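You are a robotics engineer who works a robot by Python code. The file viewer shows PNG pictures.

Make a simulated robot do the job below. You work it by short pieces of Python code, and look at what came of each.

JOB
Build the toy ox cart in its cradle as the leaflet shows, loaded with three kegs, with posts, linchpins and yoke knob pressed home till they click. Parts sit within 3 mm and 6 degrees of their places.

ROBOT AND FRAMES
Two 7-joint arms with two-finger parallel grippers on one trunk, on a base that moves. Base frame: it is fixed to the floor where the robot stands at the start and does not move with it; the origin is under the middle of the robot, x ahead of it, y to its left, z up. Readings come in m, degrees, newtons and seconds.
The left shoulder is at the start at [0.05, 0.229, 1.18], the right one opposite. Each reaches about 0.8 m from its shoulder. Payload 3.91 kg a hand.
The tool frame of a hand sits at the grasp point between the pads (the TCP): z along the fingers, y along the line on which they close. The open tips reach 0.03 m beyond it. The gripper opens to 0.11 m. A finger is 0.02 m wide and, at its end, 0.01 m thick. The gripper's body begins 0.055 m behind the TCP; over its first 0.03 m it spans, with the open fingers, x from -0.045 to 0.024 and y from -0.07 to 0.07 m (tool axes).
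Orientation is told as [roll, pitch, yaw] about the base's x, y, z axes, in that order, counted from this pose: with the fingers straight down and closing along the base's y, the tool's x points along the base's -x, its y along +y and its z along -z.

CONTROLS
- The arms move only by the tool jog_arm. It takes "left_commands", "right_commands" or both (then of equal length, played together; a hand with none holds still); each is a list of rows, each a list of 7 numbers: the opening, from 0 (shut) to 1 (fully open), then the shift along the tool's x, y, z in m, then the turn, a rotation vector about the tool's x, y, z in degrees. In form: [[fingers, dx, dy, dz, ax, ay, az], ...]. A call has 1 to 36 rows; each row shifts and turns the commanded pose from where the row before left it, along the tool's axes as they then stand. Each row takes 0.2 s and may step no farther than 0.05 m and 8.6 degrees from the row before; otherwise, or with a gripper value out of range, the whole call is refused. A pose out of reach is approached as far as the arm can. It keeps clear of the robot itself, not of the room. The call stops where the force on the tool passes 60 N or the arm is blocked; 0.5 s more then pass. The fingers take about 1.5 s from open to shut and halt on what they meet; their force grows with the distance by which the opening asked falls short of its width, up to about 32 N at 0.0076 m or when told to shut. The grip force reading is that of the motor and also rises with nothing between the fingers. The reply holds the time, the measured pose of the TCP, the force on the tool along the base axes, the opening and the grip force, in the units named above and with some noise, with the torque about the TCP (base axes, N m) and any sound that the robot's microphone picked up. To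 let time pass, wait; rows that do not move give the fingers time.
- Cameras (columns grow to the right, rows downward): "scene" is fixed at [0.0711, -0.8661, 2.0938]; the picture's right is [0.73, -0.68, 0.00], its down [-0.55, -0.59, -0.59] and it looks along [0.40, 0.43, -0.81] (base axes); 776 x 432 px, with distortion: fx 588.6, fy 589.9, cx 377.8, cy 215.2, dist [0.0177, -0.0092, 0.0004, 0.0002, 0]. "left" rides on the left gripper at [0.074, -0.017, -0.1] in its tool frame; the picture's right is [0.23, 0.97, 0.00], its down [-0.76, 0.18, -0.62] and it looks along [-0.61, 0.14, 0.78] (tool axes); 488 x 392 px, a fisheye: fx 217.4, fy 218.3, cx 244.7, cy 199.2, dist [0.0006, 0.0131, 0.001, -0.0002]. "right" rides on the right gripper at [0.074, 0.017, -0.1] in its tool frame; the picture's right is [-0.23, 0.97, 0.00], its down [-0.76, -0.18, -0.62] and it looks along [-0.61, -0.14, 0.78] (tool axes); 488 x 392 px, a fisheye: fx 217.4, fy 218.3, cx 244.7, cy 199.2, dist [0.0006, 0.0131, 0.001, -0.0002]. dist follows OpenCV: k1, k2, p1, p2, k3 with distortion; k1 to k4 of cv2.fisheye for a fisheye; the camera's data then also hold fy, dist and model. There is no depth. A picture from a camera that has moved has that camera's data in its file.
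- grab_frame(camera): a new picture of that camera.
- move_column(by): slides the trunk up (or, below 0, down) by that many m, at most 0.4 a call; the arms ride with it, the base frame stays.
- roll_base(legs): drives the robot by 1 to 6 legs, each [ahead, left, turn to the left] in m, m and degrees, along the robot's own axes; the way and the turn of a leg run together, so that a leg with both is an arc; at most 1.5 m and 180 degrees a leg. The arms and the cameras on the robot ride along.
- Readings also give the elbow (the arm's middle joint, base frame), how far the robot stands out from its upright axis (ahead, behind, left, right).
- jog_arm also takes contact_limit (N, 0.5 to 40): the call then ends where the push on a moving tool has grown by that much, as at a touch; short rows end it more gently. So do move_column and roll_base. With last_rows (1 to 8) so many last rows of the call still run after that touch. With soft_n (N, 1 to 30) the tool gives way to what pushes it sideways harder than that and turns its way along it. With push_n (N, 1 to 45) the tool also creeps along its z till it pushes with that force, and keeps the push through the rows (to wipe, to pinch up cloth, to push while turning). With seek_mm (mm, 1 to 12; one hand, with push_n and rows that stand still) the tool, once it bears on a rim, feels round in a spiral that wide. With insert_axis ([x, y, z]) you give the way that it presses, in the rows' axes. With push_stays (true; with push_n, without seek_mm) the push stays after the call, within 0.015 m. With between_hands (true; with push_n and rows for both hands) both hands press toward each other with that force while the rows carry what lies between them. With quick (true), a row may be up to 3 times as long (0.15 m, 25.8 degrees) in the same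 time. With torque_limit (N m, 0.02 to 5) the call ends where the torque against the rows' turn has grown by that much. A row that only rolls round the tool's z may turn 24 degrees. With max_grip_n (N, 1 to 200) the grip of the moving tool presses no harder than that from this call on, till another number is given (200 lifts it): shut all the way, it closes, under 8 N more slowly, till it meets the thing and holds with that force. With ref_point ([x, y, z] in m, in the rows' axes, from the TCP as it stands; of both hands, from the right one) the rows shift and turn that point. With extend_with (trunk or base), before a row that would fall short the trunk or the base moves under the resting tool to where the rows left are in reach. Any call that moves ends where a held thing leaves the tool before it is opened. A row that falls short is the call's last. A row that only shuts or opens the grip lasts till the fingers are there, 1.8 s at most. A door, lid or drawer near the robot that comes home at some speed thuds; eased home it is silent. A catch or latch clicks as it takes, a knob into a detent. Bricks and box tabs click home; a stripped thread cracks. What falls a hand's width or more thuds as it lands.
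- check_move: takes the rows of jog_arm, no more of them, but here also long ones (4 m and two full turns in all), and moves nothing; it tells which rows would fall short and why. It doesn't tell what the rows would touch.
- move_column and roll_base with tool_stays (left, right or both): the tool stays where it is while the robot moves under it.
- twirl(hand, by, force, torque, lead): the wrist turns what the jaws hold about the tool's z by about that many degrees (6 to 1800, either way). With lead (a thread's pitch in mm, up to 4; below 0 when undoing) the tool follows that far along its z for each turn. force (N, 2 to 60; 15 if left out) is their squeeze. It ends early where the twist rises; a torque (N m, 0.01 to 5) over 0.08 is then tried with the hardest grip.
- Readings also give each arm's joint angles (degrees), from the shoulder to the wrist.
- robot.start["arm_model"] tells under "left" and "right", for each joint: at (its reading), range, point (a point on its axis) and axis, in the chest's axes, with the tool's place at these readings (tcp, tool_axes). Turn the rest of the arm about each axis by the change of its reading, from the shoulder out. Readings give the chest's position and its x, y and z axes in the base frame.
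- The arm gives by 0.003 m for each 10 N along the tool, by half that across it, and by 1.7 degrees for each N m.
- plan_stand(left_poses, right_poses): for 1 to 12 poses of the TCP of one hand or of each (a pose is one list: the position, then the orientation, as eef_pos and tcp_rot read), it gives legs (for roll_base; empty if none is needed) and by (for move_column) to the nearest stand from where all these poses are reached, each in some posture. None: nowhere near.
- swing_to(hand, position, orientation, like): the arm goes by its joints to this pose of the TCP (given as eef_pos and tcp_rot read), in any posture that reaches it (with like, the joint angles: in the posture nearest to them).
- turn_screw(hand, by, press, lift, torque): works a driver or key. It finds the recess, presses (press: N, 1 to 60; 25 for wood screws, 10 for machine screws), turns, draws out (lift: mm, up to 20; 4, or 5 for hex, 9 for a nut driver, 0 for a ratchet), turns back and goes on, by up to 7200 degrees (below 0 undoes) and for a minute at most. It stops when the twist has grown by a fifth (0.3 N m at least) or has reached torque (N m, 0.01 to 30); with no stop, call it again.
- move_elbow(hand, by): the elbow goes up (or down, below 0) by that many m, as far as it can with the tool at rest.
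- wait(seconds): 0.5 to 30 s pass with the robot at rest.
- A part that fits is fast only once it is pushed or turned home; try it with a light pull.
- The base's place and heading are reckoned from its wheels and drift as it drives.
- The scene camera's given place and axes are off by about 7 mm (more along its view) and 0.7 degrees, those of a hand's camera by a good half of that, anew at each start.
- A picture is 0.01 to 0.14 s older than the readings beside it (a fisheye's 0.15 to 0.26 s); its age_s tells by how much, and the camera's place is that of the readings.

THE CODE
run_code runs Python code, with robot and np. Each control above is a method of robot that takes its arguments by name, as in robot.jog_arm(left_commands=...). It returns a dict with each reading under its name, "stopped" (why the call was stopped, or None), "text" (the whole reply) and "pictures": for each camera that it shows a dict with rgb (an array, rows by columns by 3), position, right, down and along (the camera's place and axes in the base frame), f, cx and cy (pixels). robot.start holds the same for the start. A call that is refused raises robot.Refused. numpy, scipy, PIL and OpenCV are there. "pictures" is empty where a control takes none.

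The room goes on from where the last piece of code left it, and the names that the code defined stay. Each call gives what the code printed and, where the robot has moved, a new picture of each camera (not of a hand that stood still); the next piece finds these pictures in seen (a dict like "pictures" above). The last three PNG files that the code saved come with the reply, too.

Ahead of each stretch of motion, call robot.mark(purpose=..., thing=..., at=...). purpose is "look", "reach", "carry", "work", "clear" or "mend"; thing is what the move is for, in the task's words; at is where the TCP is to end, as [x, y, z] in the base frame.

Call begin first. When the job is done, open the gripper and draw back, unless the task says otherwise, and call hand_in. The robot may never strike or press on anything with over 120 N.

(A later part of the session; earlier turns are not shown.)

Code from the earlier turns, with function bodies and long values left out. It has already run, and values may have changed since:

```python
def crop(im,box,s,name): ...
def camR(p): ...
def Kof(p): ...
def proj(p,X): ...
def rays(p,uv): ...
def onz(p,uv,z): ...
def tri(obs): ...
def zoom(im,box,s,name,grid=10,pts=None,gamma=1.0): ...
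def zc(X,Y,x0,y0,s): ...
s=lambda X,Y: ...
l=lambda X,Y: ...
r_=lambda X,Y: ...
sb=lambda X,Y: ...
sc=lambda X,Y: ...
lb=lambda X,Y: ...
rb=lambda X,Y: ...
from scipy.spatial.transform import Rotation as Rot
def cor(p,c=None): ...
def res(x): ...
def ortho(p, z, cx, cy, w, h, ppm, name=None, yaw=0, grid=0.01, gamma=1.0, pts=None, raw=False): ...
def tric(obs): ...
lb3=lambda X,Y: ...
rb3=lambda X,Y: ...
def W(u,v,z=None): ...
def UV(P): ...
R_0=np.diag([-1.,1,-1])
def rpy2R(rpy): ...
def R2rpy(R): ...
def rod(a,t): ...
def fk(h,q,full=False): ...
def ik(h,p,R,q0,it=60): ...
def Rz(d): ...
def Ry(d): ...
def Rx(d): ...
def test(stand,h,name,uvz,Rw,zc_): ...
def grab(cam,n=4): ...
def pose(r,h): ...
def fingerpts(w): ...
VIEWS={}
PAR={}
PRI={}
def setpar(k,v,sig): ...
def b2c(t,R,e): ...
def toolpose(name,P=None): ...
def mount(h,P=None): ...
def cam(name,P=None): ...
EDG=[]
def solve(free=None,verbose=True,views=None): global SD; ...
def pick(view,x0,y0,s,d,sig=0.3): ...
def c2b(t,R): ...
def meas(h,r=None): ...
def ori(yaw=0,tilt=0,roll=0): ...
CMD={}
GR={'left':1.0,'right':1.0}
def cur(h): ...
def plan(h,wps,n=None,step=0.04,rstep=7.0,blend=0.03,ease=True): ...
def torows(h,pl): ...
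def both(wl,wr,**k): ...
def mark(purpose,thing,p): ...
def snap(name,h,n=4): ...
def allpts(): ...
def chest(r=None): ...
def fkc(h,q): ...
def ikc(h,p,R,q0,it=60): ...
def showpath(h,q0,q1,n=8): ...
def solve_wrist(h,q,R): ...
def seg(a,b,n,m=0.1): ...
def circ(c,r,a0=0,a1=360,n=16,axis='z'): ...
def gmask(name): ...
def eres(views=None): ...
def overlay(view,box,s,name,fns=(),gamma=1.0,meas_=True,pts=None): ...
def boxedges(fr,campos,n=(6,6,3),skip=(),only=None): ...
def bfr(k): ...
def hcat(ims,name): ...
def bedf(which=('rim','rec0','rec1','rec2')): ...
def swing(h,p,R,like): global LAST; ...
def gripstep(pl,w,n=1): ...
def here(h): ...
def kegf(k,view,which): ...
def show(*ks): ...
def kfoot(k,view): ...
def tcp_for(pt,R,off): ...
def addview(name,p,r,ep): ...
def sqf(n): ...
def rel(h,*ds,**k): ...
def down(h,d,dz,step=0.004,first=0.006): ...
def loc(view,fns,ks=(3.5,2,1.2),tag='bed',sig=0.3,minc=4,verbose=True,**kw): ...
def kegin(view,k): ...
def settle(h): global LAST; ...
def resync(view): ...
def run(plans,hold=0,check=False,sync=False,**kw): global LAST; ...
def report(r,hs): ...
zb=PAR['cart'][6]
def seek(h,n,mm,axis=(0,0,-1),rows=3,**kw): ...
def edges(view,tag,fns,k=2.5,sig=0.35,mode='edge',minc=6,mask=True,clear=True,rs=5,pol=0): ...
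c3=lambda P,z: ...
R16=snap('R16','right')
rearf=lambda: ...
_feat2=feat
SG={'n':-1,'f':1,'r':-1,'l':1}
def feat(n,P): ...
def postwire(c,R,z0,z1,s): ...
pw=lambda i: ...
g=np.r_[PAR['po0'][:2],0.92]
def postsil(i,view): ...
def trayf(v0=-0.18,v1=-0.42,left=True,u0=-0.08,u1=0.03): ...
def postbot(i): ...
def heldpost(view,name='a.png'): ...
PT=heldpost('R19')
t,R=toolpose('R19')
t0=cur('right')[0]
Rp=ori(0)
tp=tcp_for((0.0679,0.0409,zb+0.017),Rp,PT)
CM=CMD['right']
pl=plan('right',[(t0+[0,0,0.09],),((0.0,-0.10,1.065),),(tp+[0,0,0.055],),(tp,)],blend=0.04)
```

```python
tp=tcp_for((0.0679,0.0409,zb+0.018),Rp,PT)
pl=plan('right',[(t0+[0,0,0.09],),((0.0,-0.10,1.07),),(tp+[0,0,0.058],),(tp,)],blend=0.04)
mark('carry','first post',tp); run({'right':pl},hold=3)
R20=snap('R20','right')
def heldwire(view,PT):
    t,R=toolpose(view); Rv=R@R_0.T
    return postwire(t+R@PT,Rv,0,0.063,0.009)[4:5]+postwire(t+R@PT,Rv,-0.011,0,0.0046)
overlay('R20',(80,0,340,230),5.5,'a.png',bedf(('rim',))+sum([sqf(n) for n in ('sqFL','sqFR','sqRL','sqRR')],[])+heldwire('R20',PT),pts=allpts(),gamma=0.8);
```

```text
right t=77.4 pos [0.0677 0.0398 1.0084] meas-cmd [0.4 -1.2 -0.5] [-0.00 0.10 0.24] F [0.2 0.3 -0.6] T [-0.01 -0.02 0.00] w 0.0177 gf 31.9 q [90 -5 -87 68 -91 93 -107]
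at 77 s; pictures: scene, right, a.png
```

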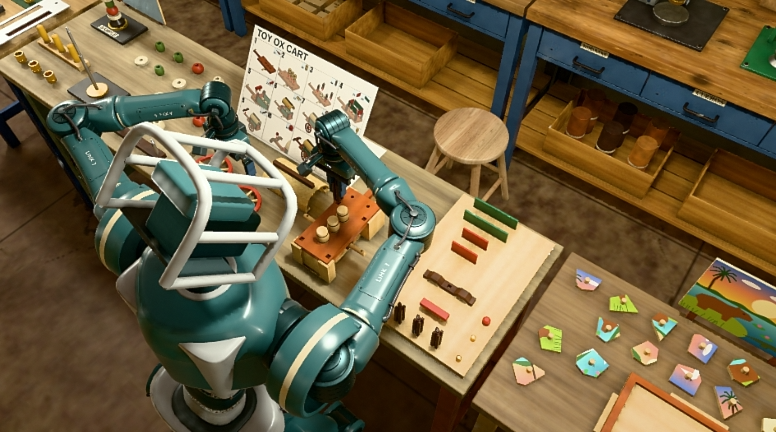

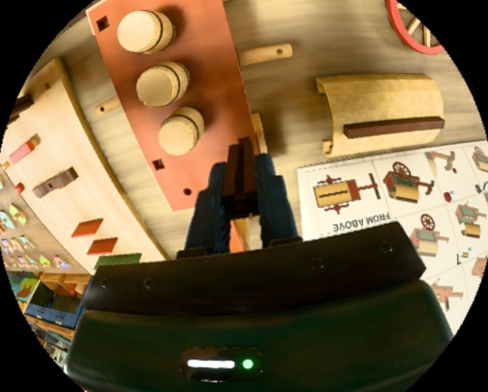

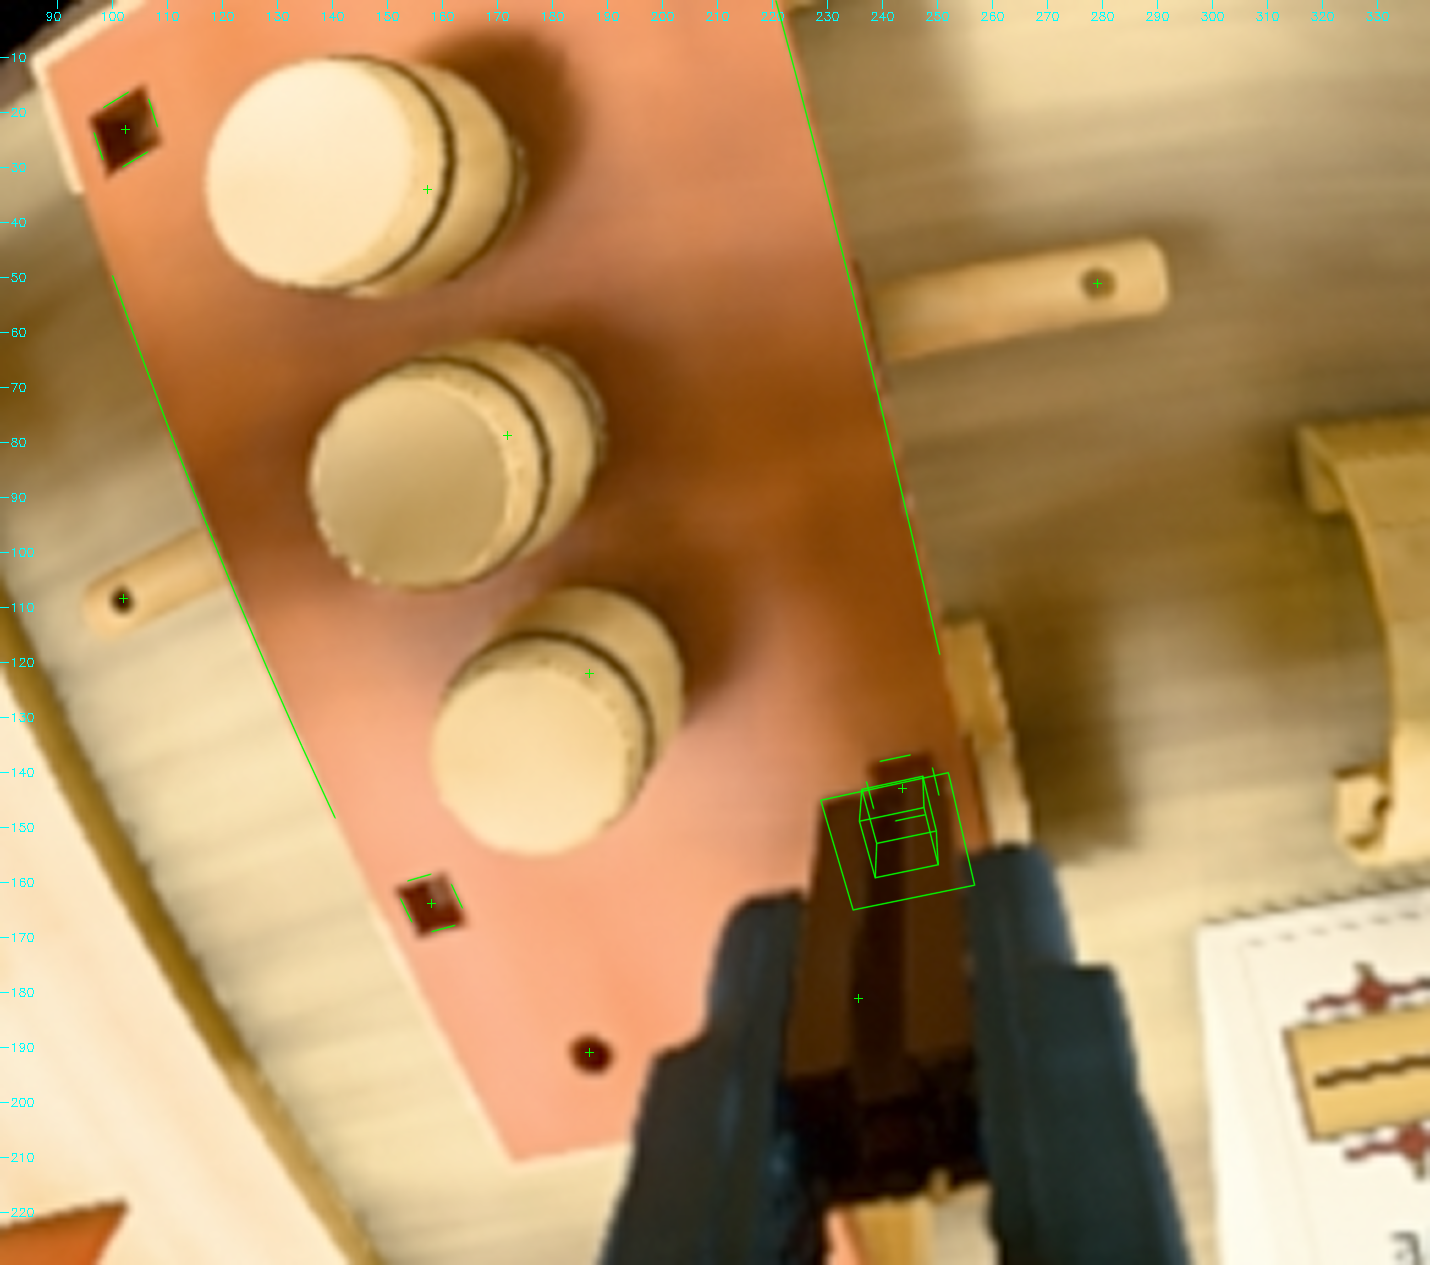

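```python
setpar('rad',[0.0036,0.0022],0.001)
def holef(n):
    i=0 if n.startswith('seat') else 1
    return [lambda P:circ(feat(n,P)-[0,0,0.0002*i],P['rad'][i],n=10)]
def bedall(names_): 
    out=[]
    for n in names_:
        if n.startswith('sq'):
            f=sqf(n[:4]); out+=f if len(n)==4 else [f[0]]
        elif n.startswith('rim'): out+=bedf((n,))
        else: out+=holef(n)
    return out
fs=bedall(['sqRR','sqFR','seatR','axR','axL','rimR'])
loc('R20',fs); edges('R20','bed2',bedall(['sqFLn']),k=1.5,mask=False,minc=3)
solve(free=['view_R20','rad'],views=['R20'],verbose=False); show('rad','view_R20')
t,R=toolpose('R20'); print('post shoulder now',t+R@PT,'target',feat('sqFL',PAR), 'axis',R[:,2],'yaw',R2rpy(R))
overlay('R20',(215,120,275,175),14,'a.png',sqf('sqFL')+heldwire('R20',PT)[:1],gamma=0.6);
```

```text
R20 bed 52 med 0.20 | 
view corr [-0.1 -0.4 -0.4] [ 0.11  0.07 -0.06] tool [0.0679 0.0399 1.0077]
rad [0.0036 0.0023] sd [1.  0.1]
view_R20 [-0.     -0.0004 -0.0003  0.0022  0.0013 -0.0013] sd [0.2 0.2 0.2 1.5 1.4 0.7]
post shoulder now [0.0684 0.0399 0.9536] target [0.0678 0.0409 0.9368] axis [-0.0034  0.0026 -1.    ] yaw [0.1493 0.196  0.2063]
at 77 s; pictures: a.png
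```

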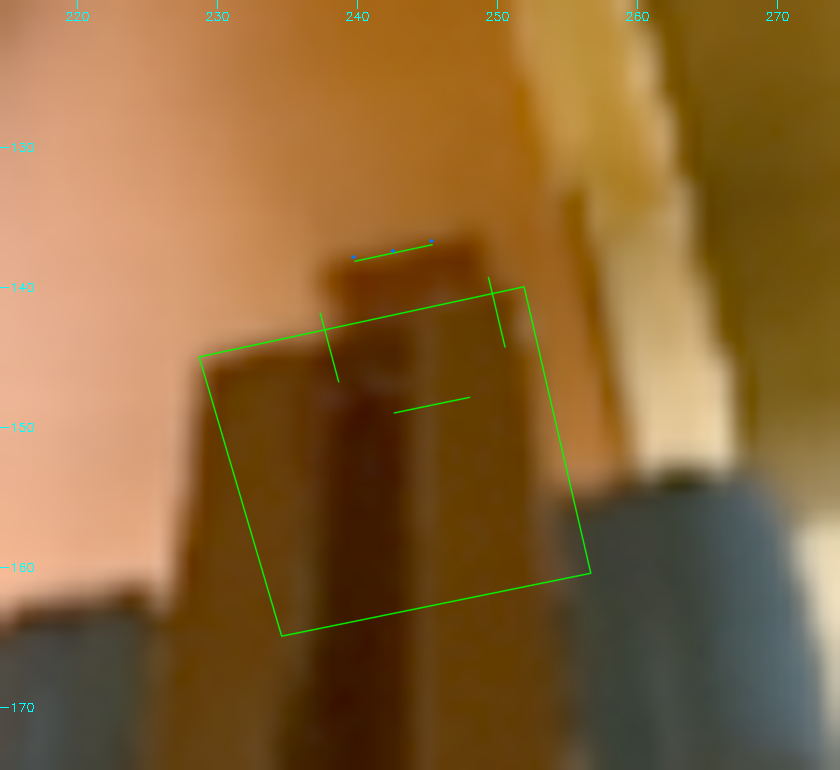

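```python
resync('R20')
def state(name,fs,PT,box=(200,115,290,200),s=8,img='a.png'):
    snap(name,'right'); loc(name,fs,ks=(3,1.5),verbose=False); t,R=toolpose(name); p=t+R@PT
    print(name,'part ref now',p,'above bed %.1f mm'%((p[2]-zb)*1000),'view corr',np.round(PAR['view_'+name][:3]*1000,1))
    if img: overlay(name,box,s,img,heldwire(name,PT)[:1],gamma=0.6)
    return p
run({'right':down('right',(-0.0006,0.0009),0.019,step=0.002,first=0.001)},contact_limit=5); settle('right')
p=state('R21',fs,PT)
```

```text
right t=80.2 pos [0.0676 0.0400 0.9917] meas-cmd [0.3 -0.8 2.9] [-0.10 0.10 0.24] F [0.2 -1.1 0.2] T [-0.01 -0.01 -0.04] w 0.0177 gf 31.6 q [89 -5 -88 68 -92 92 -107]
   ['heard: snap', "stopped in row 10 (right hand): the force on the tool changed by as much as was asked; the commanded pose now lies on the row's line, as far along as the tool got"]
right t=80.7 pos [0.0676 0.0400 0.9917] meas-cmd [0.0 0.0 0.0] [-0.10 0.10 0.24] F [0.2 0.0 0.4] T [-0.01 -0.02 0.01] w 0.0177 gf 31.8 q [89 -5 -88 68 -92 92 -107]
R21 part ref now [0.0679 0.041  0.9368] above bed 0.0 mm view corr [ 0.2  0.3 -0.5]
at 81 s; pictures: scene, right, a.png
```

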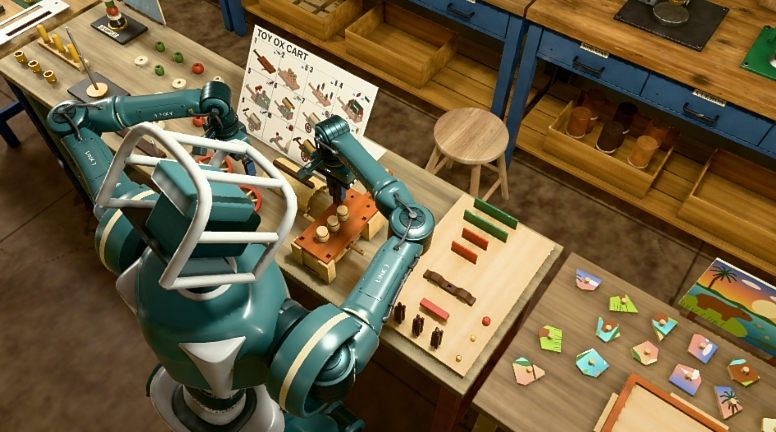

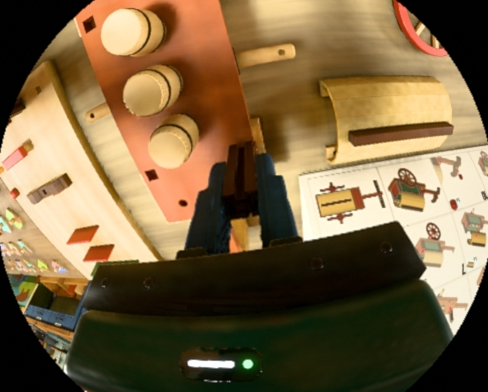

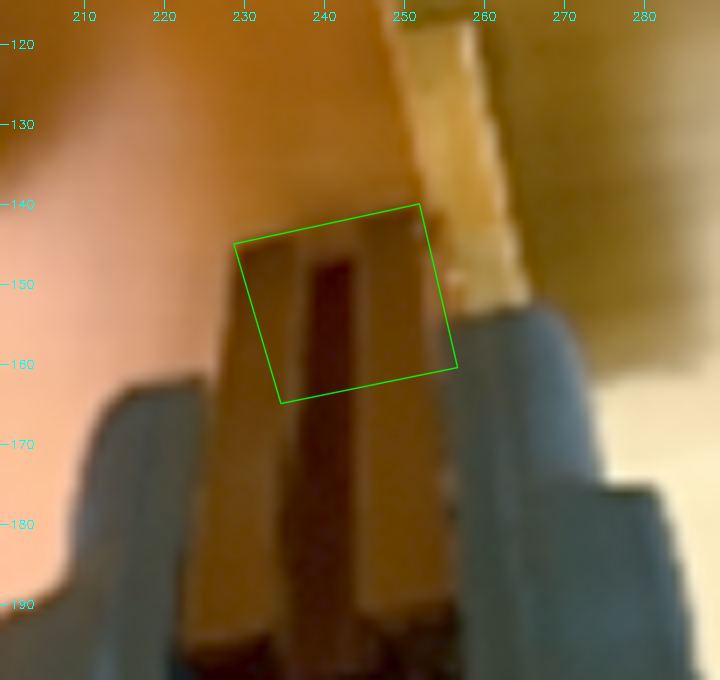

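```python
resync('R21'); mark('work','first post (light pull to check)',cur('right')[0]+[0,0,0.002])
run({'right':rel('right',[0,0,0.002],step=0.001)},hold=4)
snap('R22','right'); PRI['view_R22'][1][:]=np.r_[[0.003]*3,[0.03]*3]
loc('R22',fs,ks=(3,1.5)); t,R=toolpose('R22'); print('shoulder relative to the bed',t+R@PT)
a=zoom(VIEWS['R21']['p'],(140,110,280,210),5,None);b=zoom(VIEWS['R22']['p'],(140,110,280,210),5,None);hcat([a,b],'a.png')
```

```text
right t=82.1 pos [0.0679 0.0409 0.9926] meas-cmd [0.5 -0.2 -0.4] [0.40 -0.10 0.34] F [-0.1 -0.1 -3.0] T [0.11 -0.12 -0.01] w 0.0177 gf 31.9 q [89 -5 -88 68 -92 91 -107]
R22 bed 52 med 0.14 | 
view corr [ 0.1 -0.7 -1.1] [-0.14  0.52 -0.2 ] tool [0.0678 0.0408 0.9909]
shoulder relative to the bed [0.068  0.0408 0.9368]
at 82 s; pictures: scene, a.png
```

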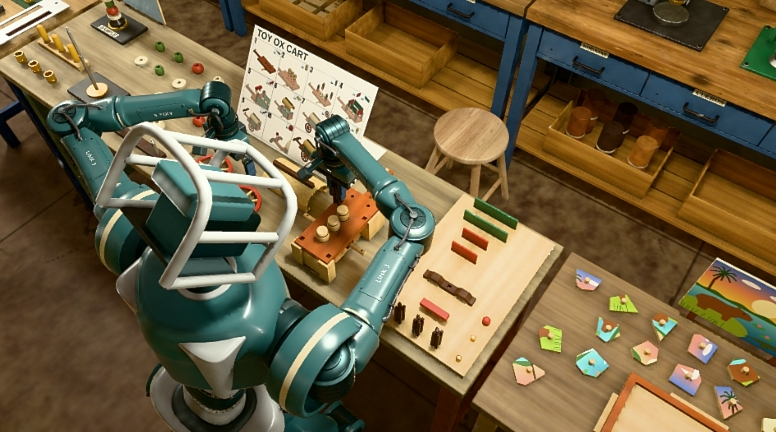

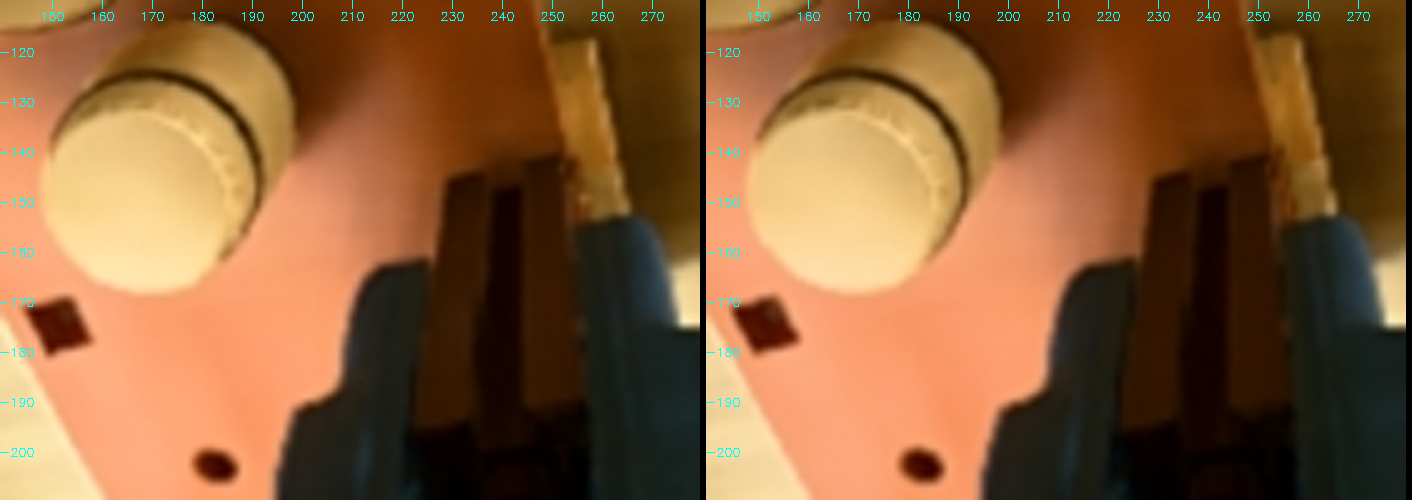

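```python
def release(h,w,dz=0.0):
    t,R=cur(h); pl=[(t+[0,0,dz],R,GR[h])] if dz else []
    run({h:pl+[(t+[0,0,dz],R,w/0.11)]})
def fetchpost(i,name,label):
    t0=cur('right')[0]; g=np.r_[PAR['po%d'%i][:2],0.92]
    pl=plan('right',[(t0+[0,0,0.085],),((g[0]+0.01,g[1]+0.06,1.05),),(g+[0,0,0.085],ori(0)),(g,ori(0),0.034)],blend=0.035)
    c=run({'right':gripstep(pl,0)},check=True)
    assert 'every row' in c['text']
    mark('reach',label,g); run({'right':gripstep(pl,0.0)},hold=2,max_grip_n=200)
    snap(name,'right')
    for k in (3,1.5):
        edges(name,'posts',sum([postsil(j,name) for j in range(i+1,4)],[]),k=k,sig=0.5,minc=15)
        edges(name,'tray',trayf(u1=-0.02),k=k,sig=0.4)
        solve(free=['view_'+name],views=[name],verbose=False)
    eres([name]); show('view_'+name)
    overlay(name,(60,70,400,260),4,'b.png',sum([pw(j) for j in range(i,4)],[])+trayf(),gamma=0.6)
    o=heldpost(name); t,R=toolpose(name); print('from the tray fit',R.T@(np.r_[PAR['po%d'%i][:2],PAR['ztray']]-t),'tool',t,'cmd',cur('right')[0]); return o
mark('clear','first post',cur('right')[0]+[0,0,0.07])
release('right',0.034,-0.002)
PT=fetchpost(1,'R23','second post')
```

```text
right t=82.8 pos [0.0678 0.0401 0.9924] meas-cmd [0.5 -1.0 1.4] [0.10 0.30 -0.26] F [0.0 -0.5 -0.3] T [0.01 -0.02 0.03] w 0.0345 gf 0.1 q [89 -5 -88 67 -92 92 -107]
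17 rows: every row is in reach
right t=87.5 pos [-0.0709 -0.2499 0.9212] meas-cmd [-1.2 -0.2 1.2] [-0.20 -0.10 -0.16] F [0.1 1.4 0.0] T [0.07 -0.00 0.03] w 0.0176 gf 32.4 q [76 56 -89 132 -104 87 -103]
R23 posts 21 med 0.11 | R23 tray 20 med 0.07 | 
view_R23 [-0.0004  0.0001  0.0005  0.0002  0.0001 -0.0008] sd [0.1 0.2 0.3 1.6 1.7 1.1]
post shoulder in tool [-0.0022 -0.0001  0.0539]
from the tray fit [-0.0023  0.0003  0.0539] tool [-0.0721 -0.2498  0.9211] cmd [-0.0697 -0.2497  0.92  ]
at 88 s; pictures: scene, right, b.png, a.png
```

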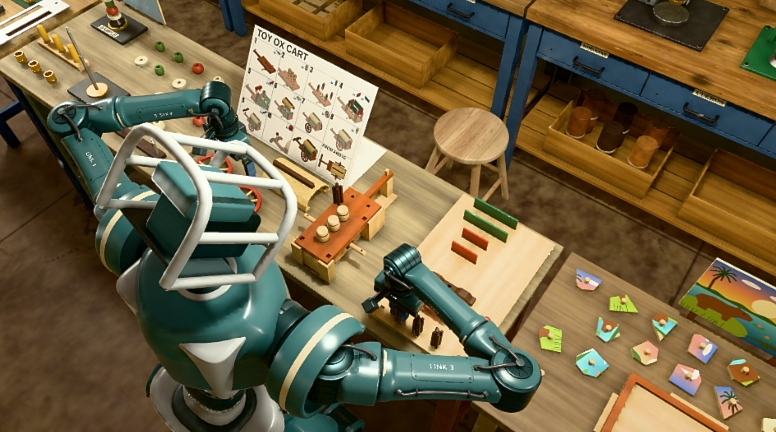

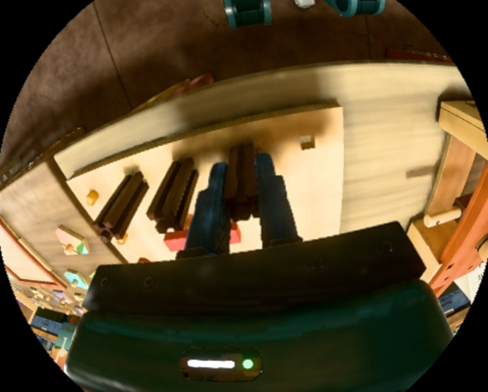

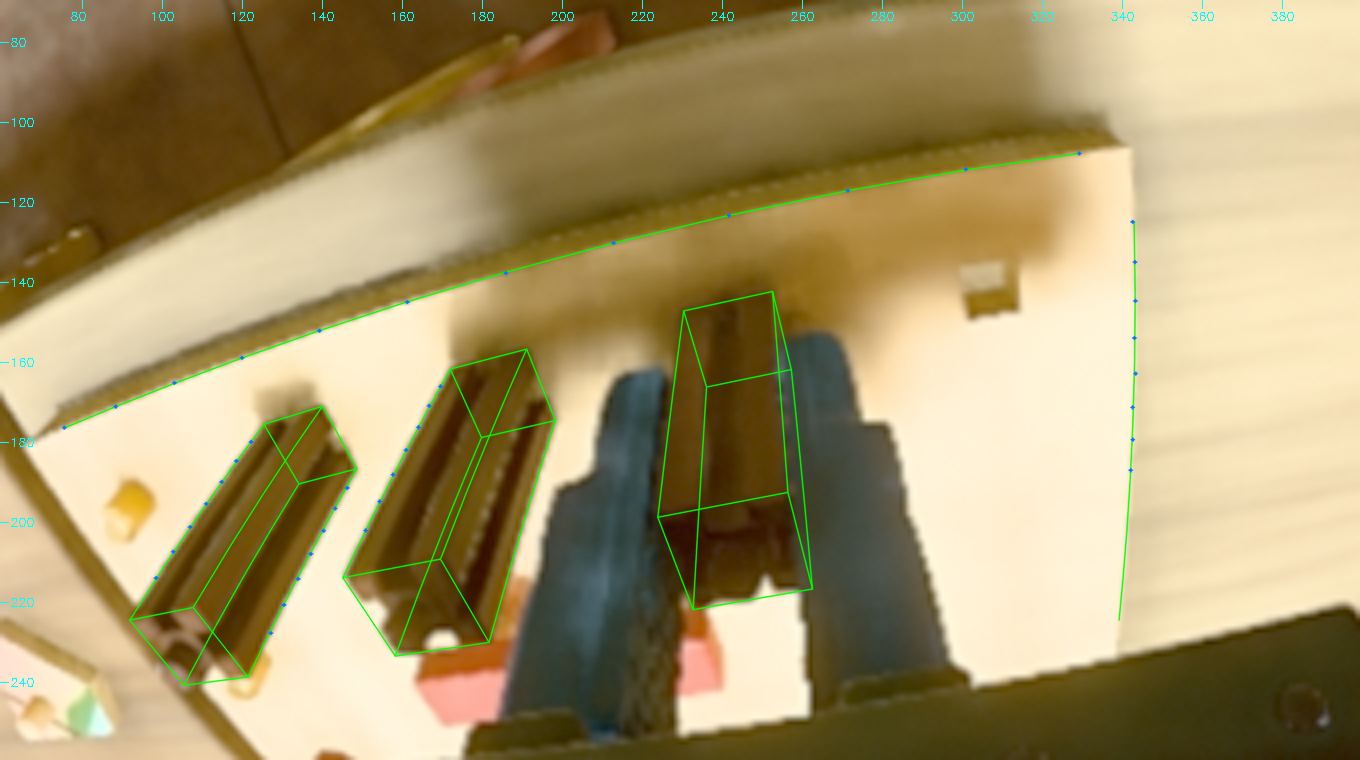

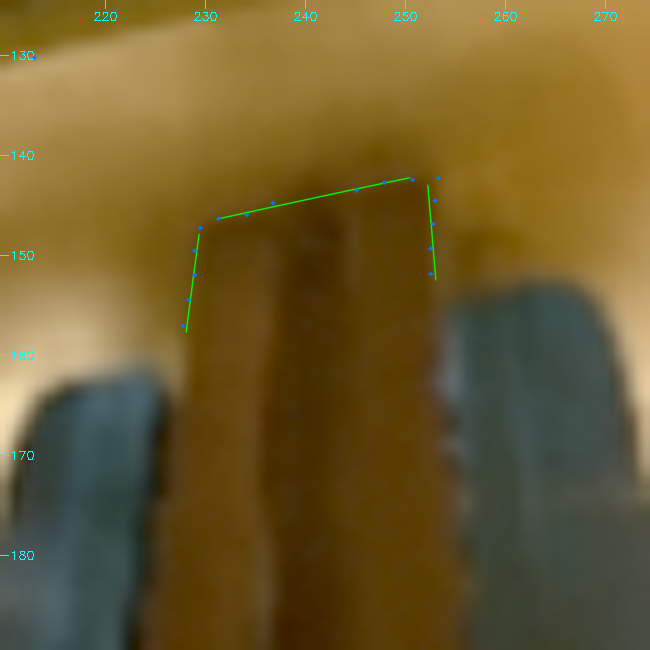

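```python
def carrypost(view,hole,name,label,fsn,via):
    resync(view); t0=cur('right')[0]; tp=tcp_for(feat(hole,PAR)+[0,0,0.017],ori(0),PT)
    pl=plan('right',[(t0+[0,0,0.11],),(via,),(tp+[0,0,via[2]-tp[2]-0.003],),(tp,)],blend=0.04)
    c=run({'right':pl},check=True); assert 'every row' in c['text']
    mark('carry',label,tp); run({'right':pl},hold=3)
    snap(name,'right'); f=bedall(fsn); loc(name,f,ks=(3,1.5))
    t,R=toolpose(name); p=t+R@PT; print('shoulder now',p,'error mm',np.round((p-feat(hole,PAR))*1000,1),'rpy',R2rpy(R))
    overlay(name,(110,0,400,230),5,'a.png',sqf(hole)+heldwire(name,PT)[:1],gamma=0.8)
    return f,p
fs,p=carrypost('R23','sqFR','R24','second post',['sqRR','axR','axL','rimR'],(0.0,-0.15,1.06))
```

```text
13 rows: every row is in reach
right t=90.8 pos [0.0665 -0.0436 1.0077] meas-cmd [1.0 -2.9 -0.0] [-0.30 0.00 -0.36] F [0.0 -0.2 -0.3] T [0.03 -0.02 0.01] w 0.0176 gf 32.2 q [88 10 -85 84 -93 95 -106]
R24 bed 26 med 0.11 | 
view corr [-1.   0.1 -0.3] [0.11 0.01 0.03] tool [ 0.0654 -0.0433  1.0068]
shoulder now [ 0.0676 -0.0436  0.9529] error mm [-0.2 -2.8 16.1] rpy [-0.212   0.0103 -0.2786]
at 91 s; pictures: scene, right, a.png
```

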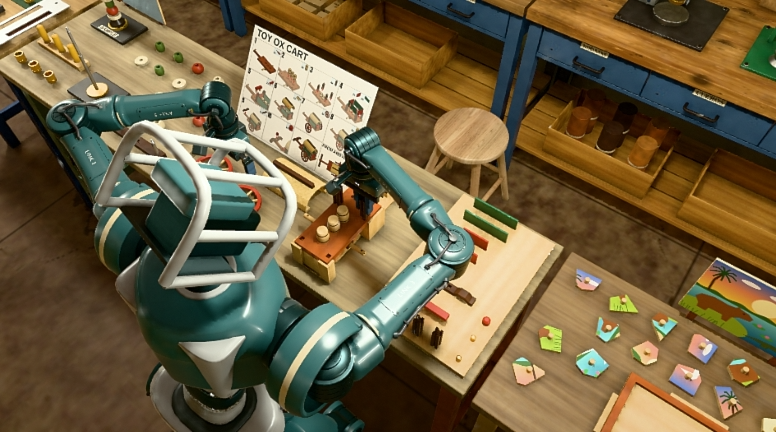

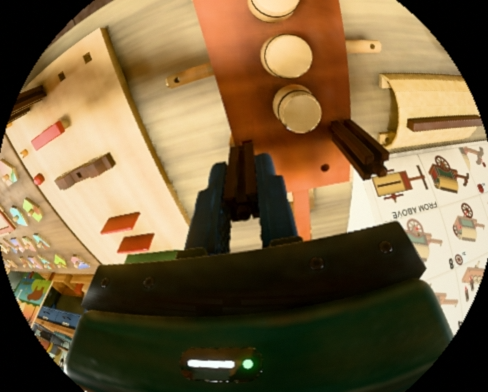

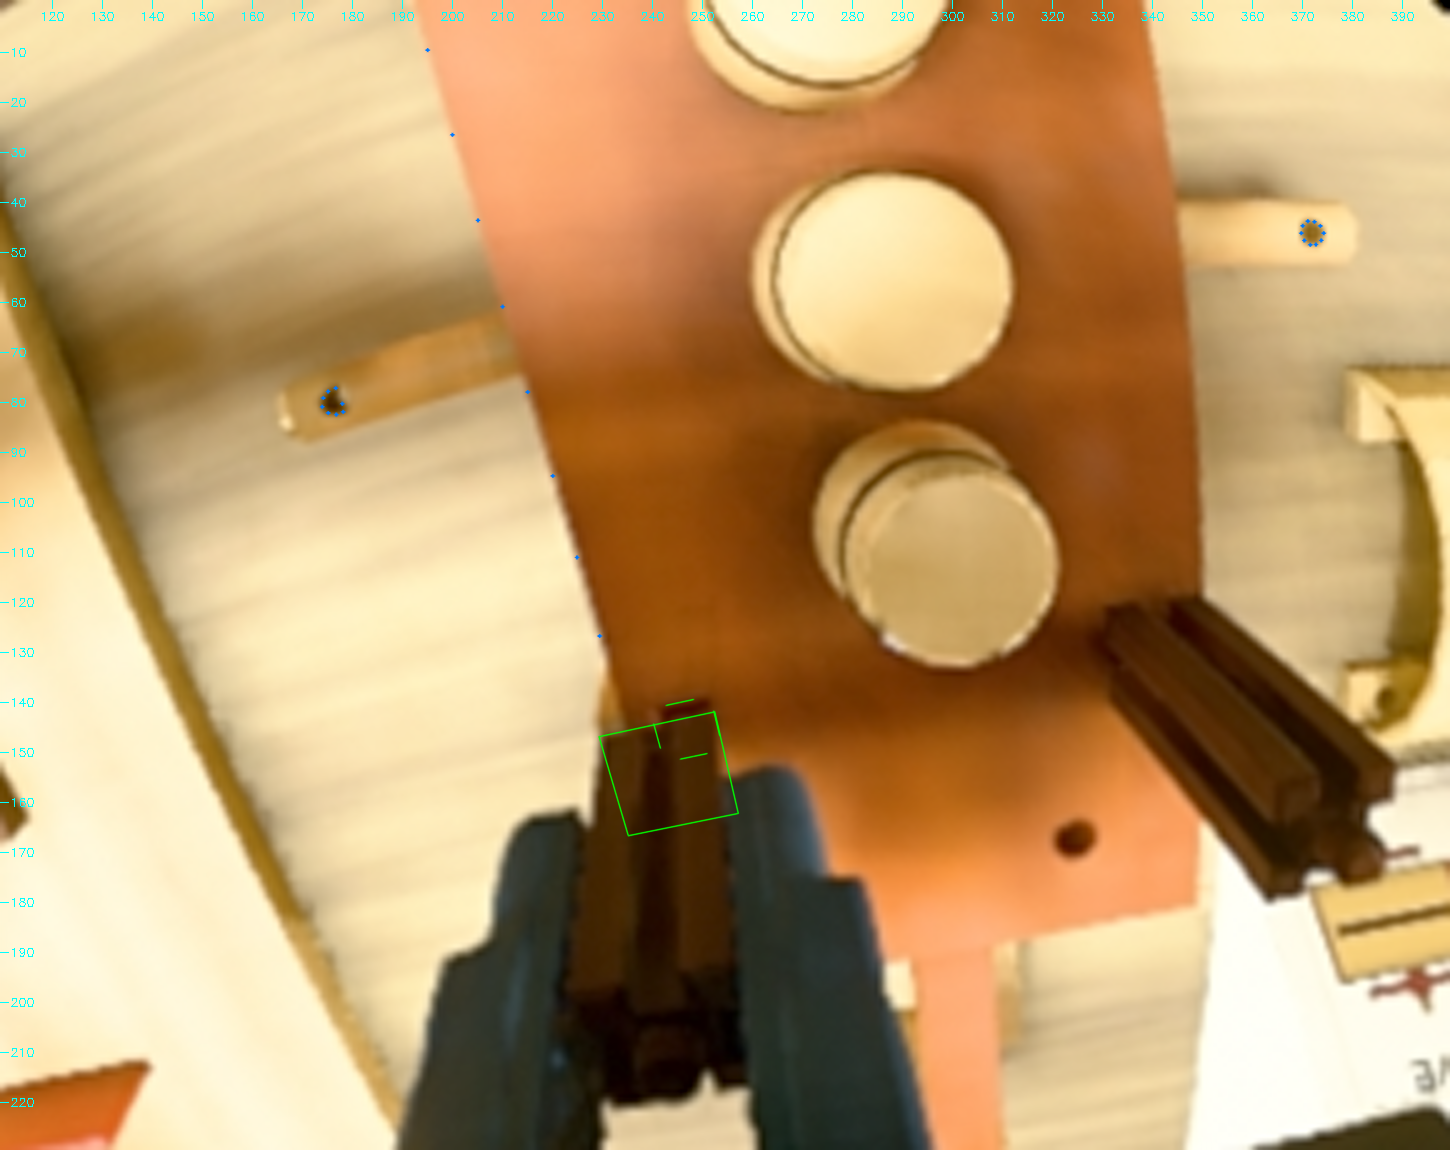

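```python
fs=bedall(['axR','axL','rimR','rimL','seatL']); loc('R24',fs,ks=(1.5,))
edges('R24','bed2',bedall(['sqFRn']),k=1.5,mask=False,minc=3); solve(free=['view_R24'],views=['R24'],verbose=False)
t,R=toolpose('R24'); e=t+R@PT-feat('sqFR',PAR); print(e*1000); resync('R24')
mark('work','second post',cur('right')[0]-e)
run({'right':down('right',(-e[0],-e[1]*0.9),e[2]+0.003,step=0.002,first=0.0005)},contact_limit=7); settle('right')
p=state('R25',fs,PT)
```

```text
R24 bed 42 med 0.12 | 
view corr [-1.   0.2 -0.1] [0.07 0.02 0.03] tool [ 0.0653 -0.0433  1.007 ]
[-0.2805 -2.7603 16.2674]
right t=92.8 pos [0.0681 -0.0390 1.0010] meas-cmd [2.5 1.8 13.3] [-0.50 0.20 -0.26] F [-1.2 -0.8 0.6] T [-0.11 0.09 0.03] w 0.0176 gf 31.5 q [88 9 -85 83 -93 95 -106]
   ["stopped in row 7 (right hand): the force on the tool changed by as much as was asked; the commanded pose now lies on the row's line, as far along as the tool got"]
right t=93.3 pos [0.0682 -0.0389 1.0010] meas-cmd [0.1 0.1 0.0] [-0.50 0.20 -0.26] F [-1.0 -1.4 1.3] T [-0.13 0.09 0.00] w 0.0176 gf 31.6 q [88 9 -85 83 -93 95 -106]
R25 part ref now [ 0.0691 -0.0394  0.9466] above bed 9.8 mm view corr [-1.2 -0.1 -0.5]
at 93 s; pictures: scene, right, a.png
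```

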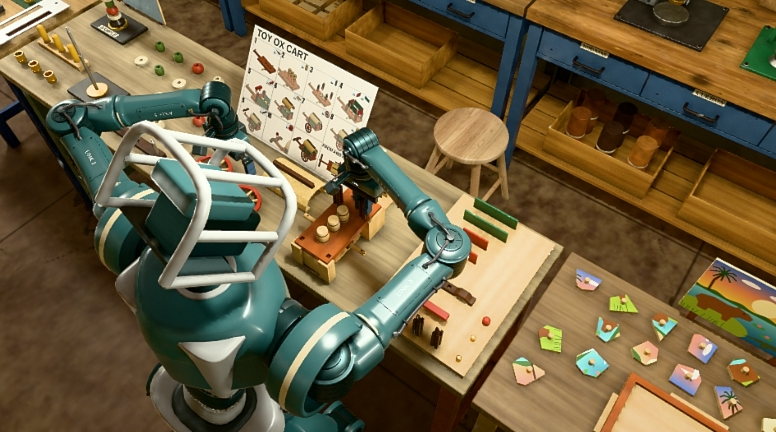

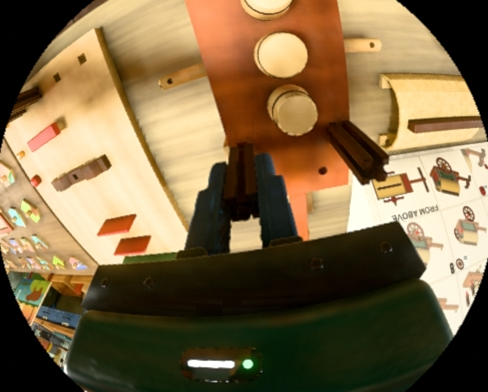

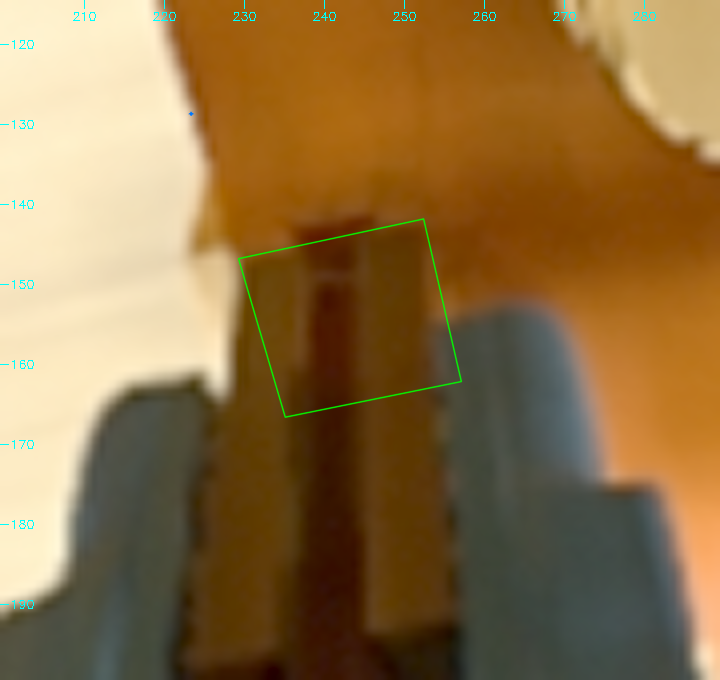

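```python
for n in ['R%d'%i for i in range(5,26)]:
    if n not in VIEWS: continue
    v=VIEWS[n]; r=v['r']; t,R=toolpose(n); cp,cR=chest(r); p,Rf=fk('right',r['right_joint angles']); pf=cp+cR@p
    tm,_=meas('right',r)
    print(n,'t %.1f'%r['time'],'vis',t,'vis-fk',np.round((t-pf)*1000,1),'vis-eef',np.round((t-tm)*1000,1),'chest',r['chest position'],np.round(Rot.from_matrix(cR).as_rotvec()*57.3,2),r['right_joint angles'])
```

```text
R5 t 18.3 vis [ 0.1723 -0.3955  0.9056] vis-fk [-0.9  0.  -0.5] vis-eef [-0.2  0.  -1. ] chest [0.1764, -0.3221, 1.1795] [0.   0.   0.66] [83.7, 44.3, -95.3, 66.1, -90.3, 79.4, -147.3]
R6 t 21.9 vis [0.0419 0.0003 0.9904] vis-fk [-0.1  0.7  5. ] vis-eef [0.7 0.2 4. ] chest [0.1766, -0.3229, 1.1791] [0.   0.   0.66] [92.3, 4.4, -93.5, 83.3, -87.2, 86.8, -95.6]
R7 t 23.2 vis [ 0.0401 -0.0014  0.9756] vis-fk [-0.7  0.   0.1] vis-eef [ 0.2 -0.1  0.2] chest [0.1765, -0.3229, 1.1791] [-0.   -0.    0.66] [91.4, 4.6, -94.2, 83.7, -88.0, 85.9, -95.4]
R8 t 24.6 vis [0.0401 0.0003 0.9679] vis-fk [-0.5 -0.   1.2] vis-eef [ 0.1 -0.2  0.2] chest [0.1766, -0.3229, 1.1791] [0.   0.   0.66] [90.6, 4.2, -94.8, 83.3, -88.7, 85.2, -95.4]
R9 t 26.0 vis [0.04   0.0003 0.9651] vis-fk [-0.9  0.2 -0.4] vis-eef [-0.4  0.  -1.3] chest [0.1766, -0.3229, 1.1791] [0.   0.   0.66] [90.5, 4.2, -94.9, 83.3, -88.9, 85.1, -95.4]
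R10 t 31.8 vis [ 0.2268 -0.3849  0.9131] vis-fk [-0.   0.3 -1. ] vis-eef [-0.7  0.5 -1.4] chest [0.1757, -0.3226, 1.1779] [0.   0.   0.66] [83.8, 40.0, -94.2, 61.6, -97.2, 70.7, -146.1]
R11 t 35.9 vis [-0.0018 -0.0023  0.9879] vis-fk [ 1.1  0.1 -1.6] vis-eef [ 0.1  0.1 -0.9] chest [0.1748, -0.3229, 1.1795] [0.   0.   0.66] [93.8, 5.8, -94.4, 100.7, -98.9, 87.4, -78.8]
R12 t 37.7 vis [-0.0028  0.0009  0.9825] vis-fk [ 1.6 -0.6 -2. ] vis-eef [-0.4  0.2 -1.7] chest [0.1748, -0.3229, 1.1795] [ 0.01 -0.    0.66] [93.3, 5.1, -94.8, 100.3, -99.4, 87.0, -78.5]
R13 t 39.7 vis [-0.0016  0.0007  0.9819] vis-fk [ 1.7 -0.8 -2.1] vis-eef [-0.3 -0.1 -0.6] chest [0.1748, -0.323, 1.1795] [ 0.01 -0.    0.66] [93.3, 5.0, -94.9, 100.0, -99.4, 87.0, -78.7]
R14 t 54.5 vis [-0.0007 -0.0012  0.9669] vis-fk [ 0.6  0.  -2.3] vis-eef [-0.3 -0.6 -1.5] chest [0.1746, -0.3227, 1.1795] [-0.01 -0.01  0.66] [91.9, 6.1, -96.3, 100.9, -101.7, 84.7, -79.1]
R15 t 60.4 vis [ 0.285  -0.3829  0.9072] vis-fk [ 2.  -0.2 -2.5] vis-eef [-0.3  0.1 -2.9] chest [0.1748, -0.3229, 1.1795] [0.   0.   0.66] [80.9, 35.4, -92.6, 54.8, -106.9, 57.6, -144.1]
R16 t 64.9 vis [-0.0444  0.0022  0.9826] vis-fk [-0.   1.  -1.7] vis-eef [ 1.2  0.9 -0.8] chest [0.1767, -0.323, 1.1772] [0.   0.   0.66] [93.4, 1.2, -96.6, 113.0, -112.4, 94.7, -62.5]
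R17 t 68.0 vis [-0.0464  0.0004  0.9675] vis-fk [ 0.5  1.  -2. ] vis-eef [ 2.4  0.6 -1.8] chest [0.1766, -0.323, 1.1772] [0.   0.   0.66] [92.1, 1.1, -98.5, 113.4, -114.3, 93.9, -61.2]
R18 t 71.3 vis [-0.07   -0.1974  0.9851] vis-fk [-0.9  1.1 -1. ] vis-eef [-0.2  0.8  0.1] chest [0.1767, -0.323, 1.1772] [ 0.   -0.    0.66] [85.8, 45.5, -85.8, 131.0, -91.3, 92.8, -94.2]
R19 t 73.9 vis [-0.0705 -0.1993  0.9214] vis-fk [-0.7  0.7 -1. ] vis-eef [-1.   0.7 -0.3] chest [0.1767, -0.323, 1.1772] [0.   0.   0.66] [78.2, 45.7, -91.6, 129.7, -102.6, 87.5, -95.3]
R20 t 77.4 vis [0.0679 0.0399 1.0078] vis-fk [ 0.2  0.9 -1.5] vis-eef [ 0.2  0.1 -0.6] chest [0.1763, -0.3235, 1.1808] [0.   0.   0.66] [90.3, -4.8, -86.8, 68.0, -90.8, 93.0, -106.8]
R21 t 80.7 vis [0.0674 0.0411 0.991 ] vis-fk [-0.3  1.  -1.3] vis-eef [-0.3  1.1 -0.7] chest [0.1763, -0.3235, 1.1808] [0.   0.   0.66] [88.8, -5.0, -88.0, 67.8, -91.8, 91.5, -106.8]
R22 t 82.1 vis [0.0678 0.0408 0.9909] vis-fk [-0.7  0.7 -2.5] vis-eef [-0.1 -0.1 -1.7] chest [0.1765, -0.3234, 1.1808] [-0.    0.01  0.66] [88.9, -4.8, -87.9, 68.1, -91.9, 91.3, -106.7]
R23 t 87.5 vis [-0.0721 -0.2498  0.9211] vis-fk [-0.9  1.2 -0.5] vis-eef [-1.2  0.1 -0.1] chest [0.1764, -0.3235, 1.1783] [-0.01  0.    0.66] [75.6, 56.5, -89.3, 132.4, -103.6, 87.2, -103.0]
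R24 t 90.8 vis [ 0.0653 -0.0433  1.007 ] vis-fk [-1.4 -0.4 -1.4] vis-eef [-1.2  0.3 -0.7] chest [0.1758, -0.3219, 1.1835] [0.   0.   0.66] [88.0, 10.5, -84.7, 84.1, -92.6, 95.0, -105.7]
R25 t 93.3 vis [ 0.0671 -0.039   1.0005] vis-fk [-0.9 -0.9 -1.4] vis-eef [-1.2 -0.  -0.5] chest [0.1756, -0.3221, 1.1835] [ 0.01 -0.01  0.66] [87.5, 9.4, -85.2, 82.7, -93.0, 94.6, -106.1]
at 93 s; pictures: none, as the robot has not moved
```

```python
def nudge(h,d,hold=3):
    t,R=cur(h); run({h:[(t+np.array(d),R,GR[h])]},hold=hold)
resync('R25'); e=p-feat('sqFR',PAR)
nudge('right',[-e[0],-e[1],0.001])
p=state('R26',fs,PT); print((p-feat('sqFR',PAR))*1000)
```

```text
Traceback (most recent call last):
  File "code53", line 5, in <module>
    nudge('right',[-e[0],-e[1],0.001])
    ~~~~~^^^^^^^^^^^^^^^^^^^^^^^^^^^^^
  File "code53", line 3, in nudge
    t,R=cur(h); run({h:[(t+np.array(d),R,GR[h])]},hold=hold)
                ~~~^^^^^^^^^^^^^^^^^^^^^^^^^^^^^^^^^^^^^^^^^
  File "code34", line 11, in run
    r=robot.jog_arm(**args,**kw); LAST=r
Refused: row 1 steps farther than a row can; nothing moved
at 93 s; pictures: scene
```

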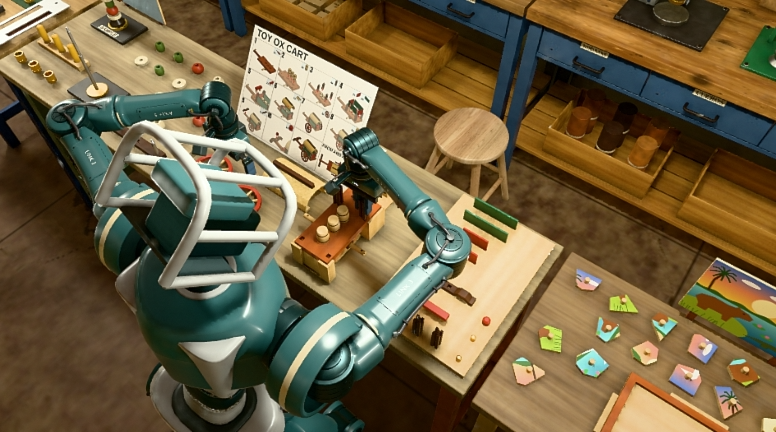

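```python
def nudge(h,d,hold=3):
    assert np.abs(d).max()<0.012
    t,R=cur(h); run({h:[(t+np.array(d),R,GR[h])]},hold=hold)
_down=down
def down(h,d,dz,**k):
    assert np.abs(d).max()<0.006 and 0<dz<0.09
    return _down(h,d,dz,**k)
def refpt(view,off):
    t,R=toolpose(view); return t+R@off
e=refpt('R25',PT)-feat('sqFR',PAR); print(e*1000)
nudge('right',[-e[0],-e[1],0.001])
state('R26',fs,PT); e=refpt('R26',PT)-feat('sqFR',PAR); print(e*1000)
```

```text
[1.3006 1.4341 9.8229]
right t=94.2 pos [0.0674 -0.0405 1.0034] meas-cmd [1.6 -0.1 1.9] [-0.40 0.00 -0.26] F [-0.4 0.2 0.1] T [0.04 -0.01 0.00] w 0.0176 gf 31.9 q [88 10 -85 84 -93 94 -106]
R26 part ref now [ 0.0674 -0.0403  0.9479] above bed 11.1 mm view corr [-1.5 -0.2 -0.3]
[-0.3184  0.5376 11.0589]
at 94 s; pictures: scene, a.png
```

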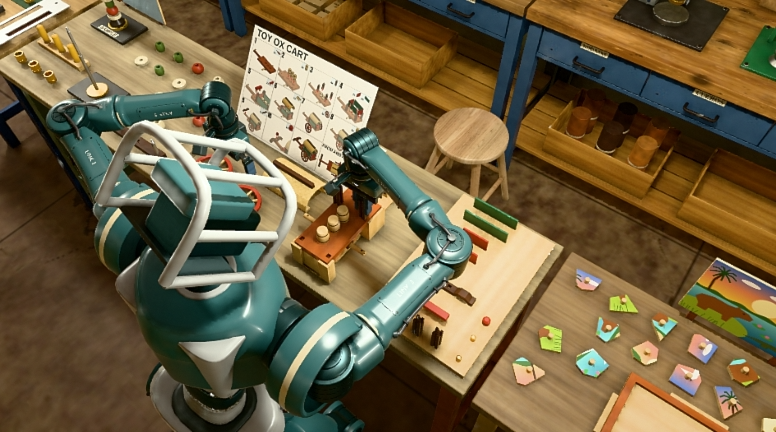

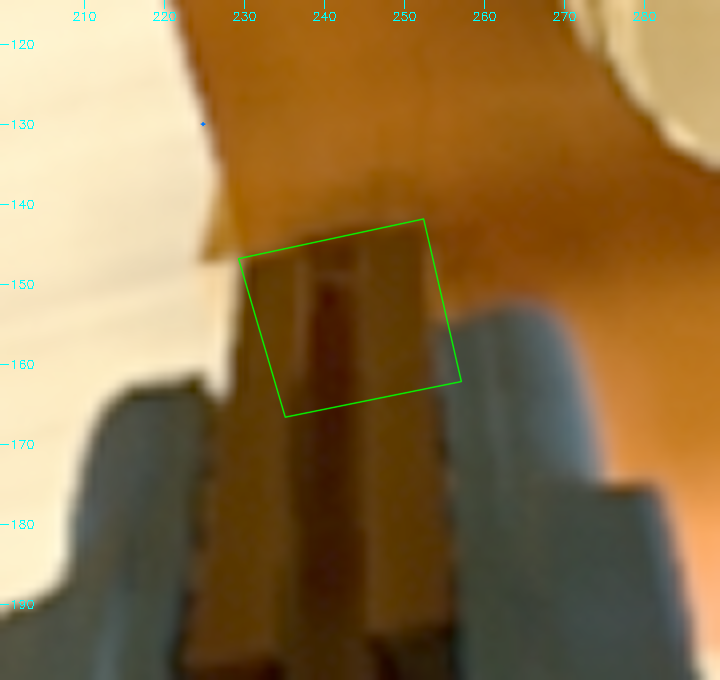

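```python
resync('R26')
run({'right':down('right',(0.0001,-0.0004),e[2]+0.004,step=0.002,first=0.001)},contact_limit=7); settle('right')
state('R27',fs,PT); e=refpt('R27',PT)-feat('sqFR',PAR); print(e*1000)
```

```text
right t=96.6 pos [0.0677 -0.0395 0.9920] meas-cmd [2.3 0.9 5.3] [-0.10 0.20 -0.06] F [-1.7 -3.6 0.6] T [0.03 0.06 0.02] w 0.0176 gf 31.9 q [87 10 -86 83 -94 93 -106]
   ['heard: snap', "stopped in row 9 (right hand): the force on the tool changed by as much as was asked; the commanded pose now lies on the row's line, as far along as the tool got"]
right t=97.1 pos [0.0677 -0.0395 0.9920] meas-cmd [0.0 0.0 0.0] [-0.10 0.20 -0.06] F [-2.1 -2.2 1.0] T [0.04 0.01 0.01] w 0.0176 gf 32.3 q [86 10 -86 83 -94 93 -106]
R27 part ref now [ 0.0678 -0.0408  0.9371] above bed 0.3 mm view corr [-1.5 -1.2  0.2]
[0.0327 0.0395 0.2592]
at 97 s; pictures: scene, right, a.png
```

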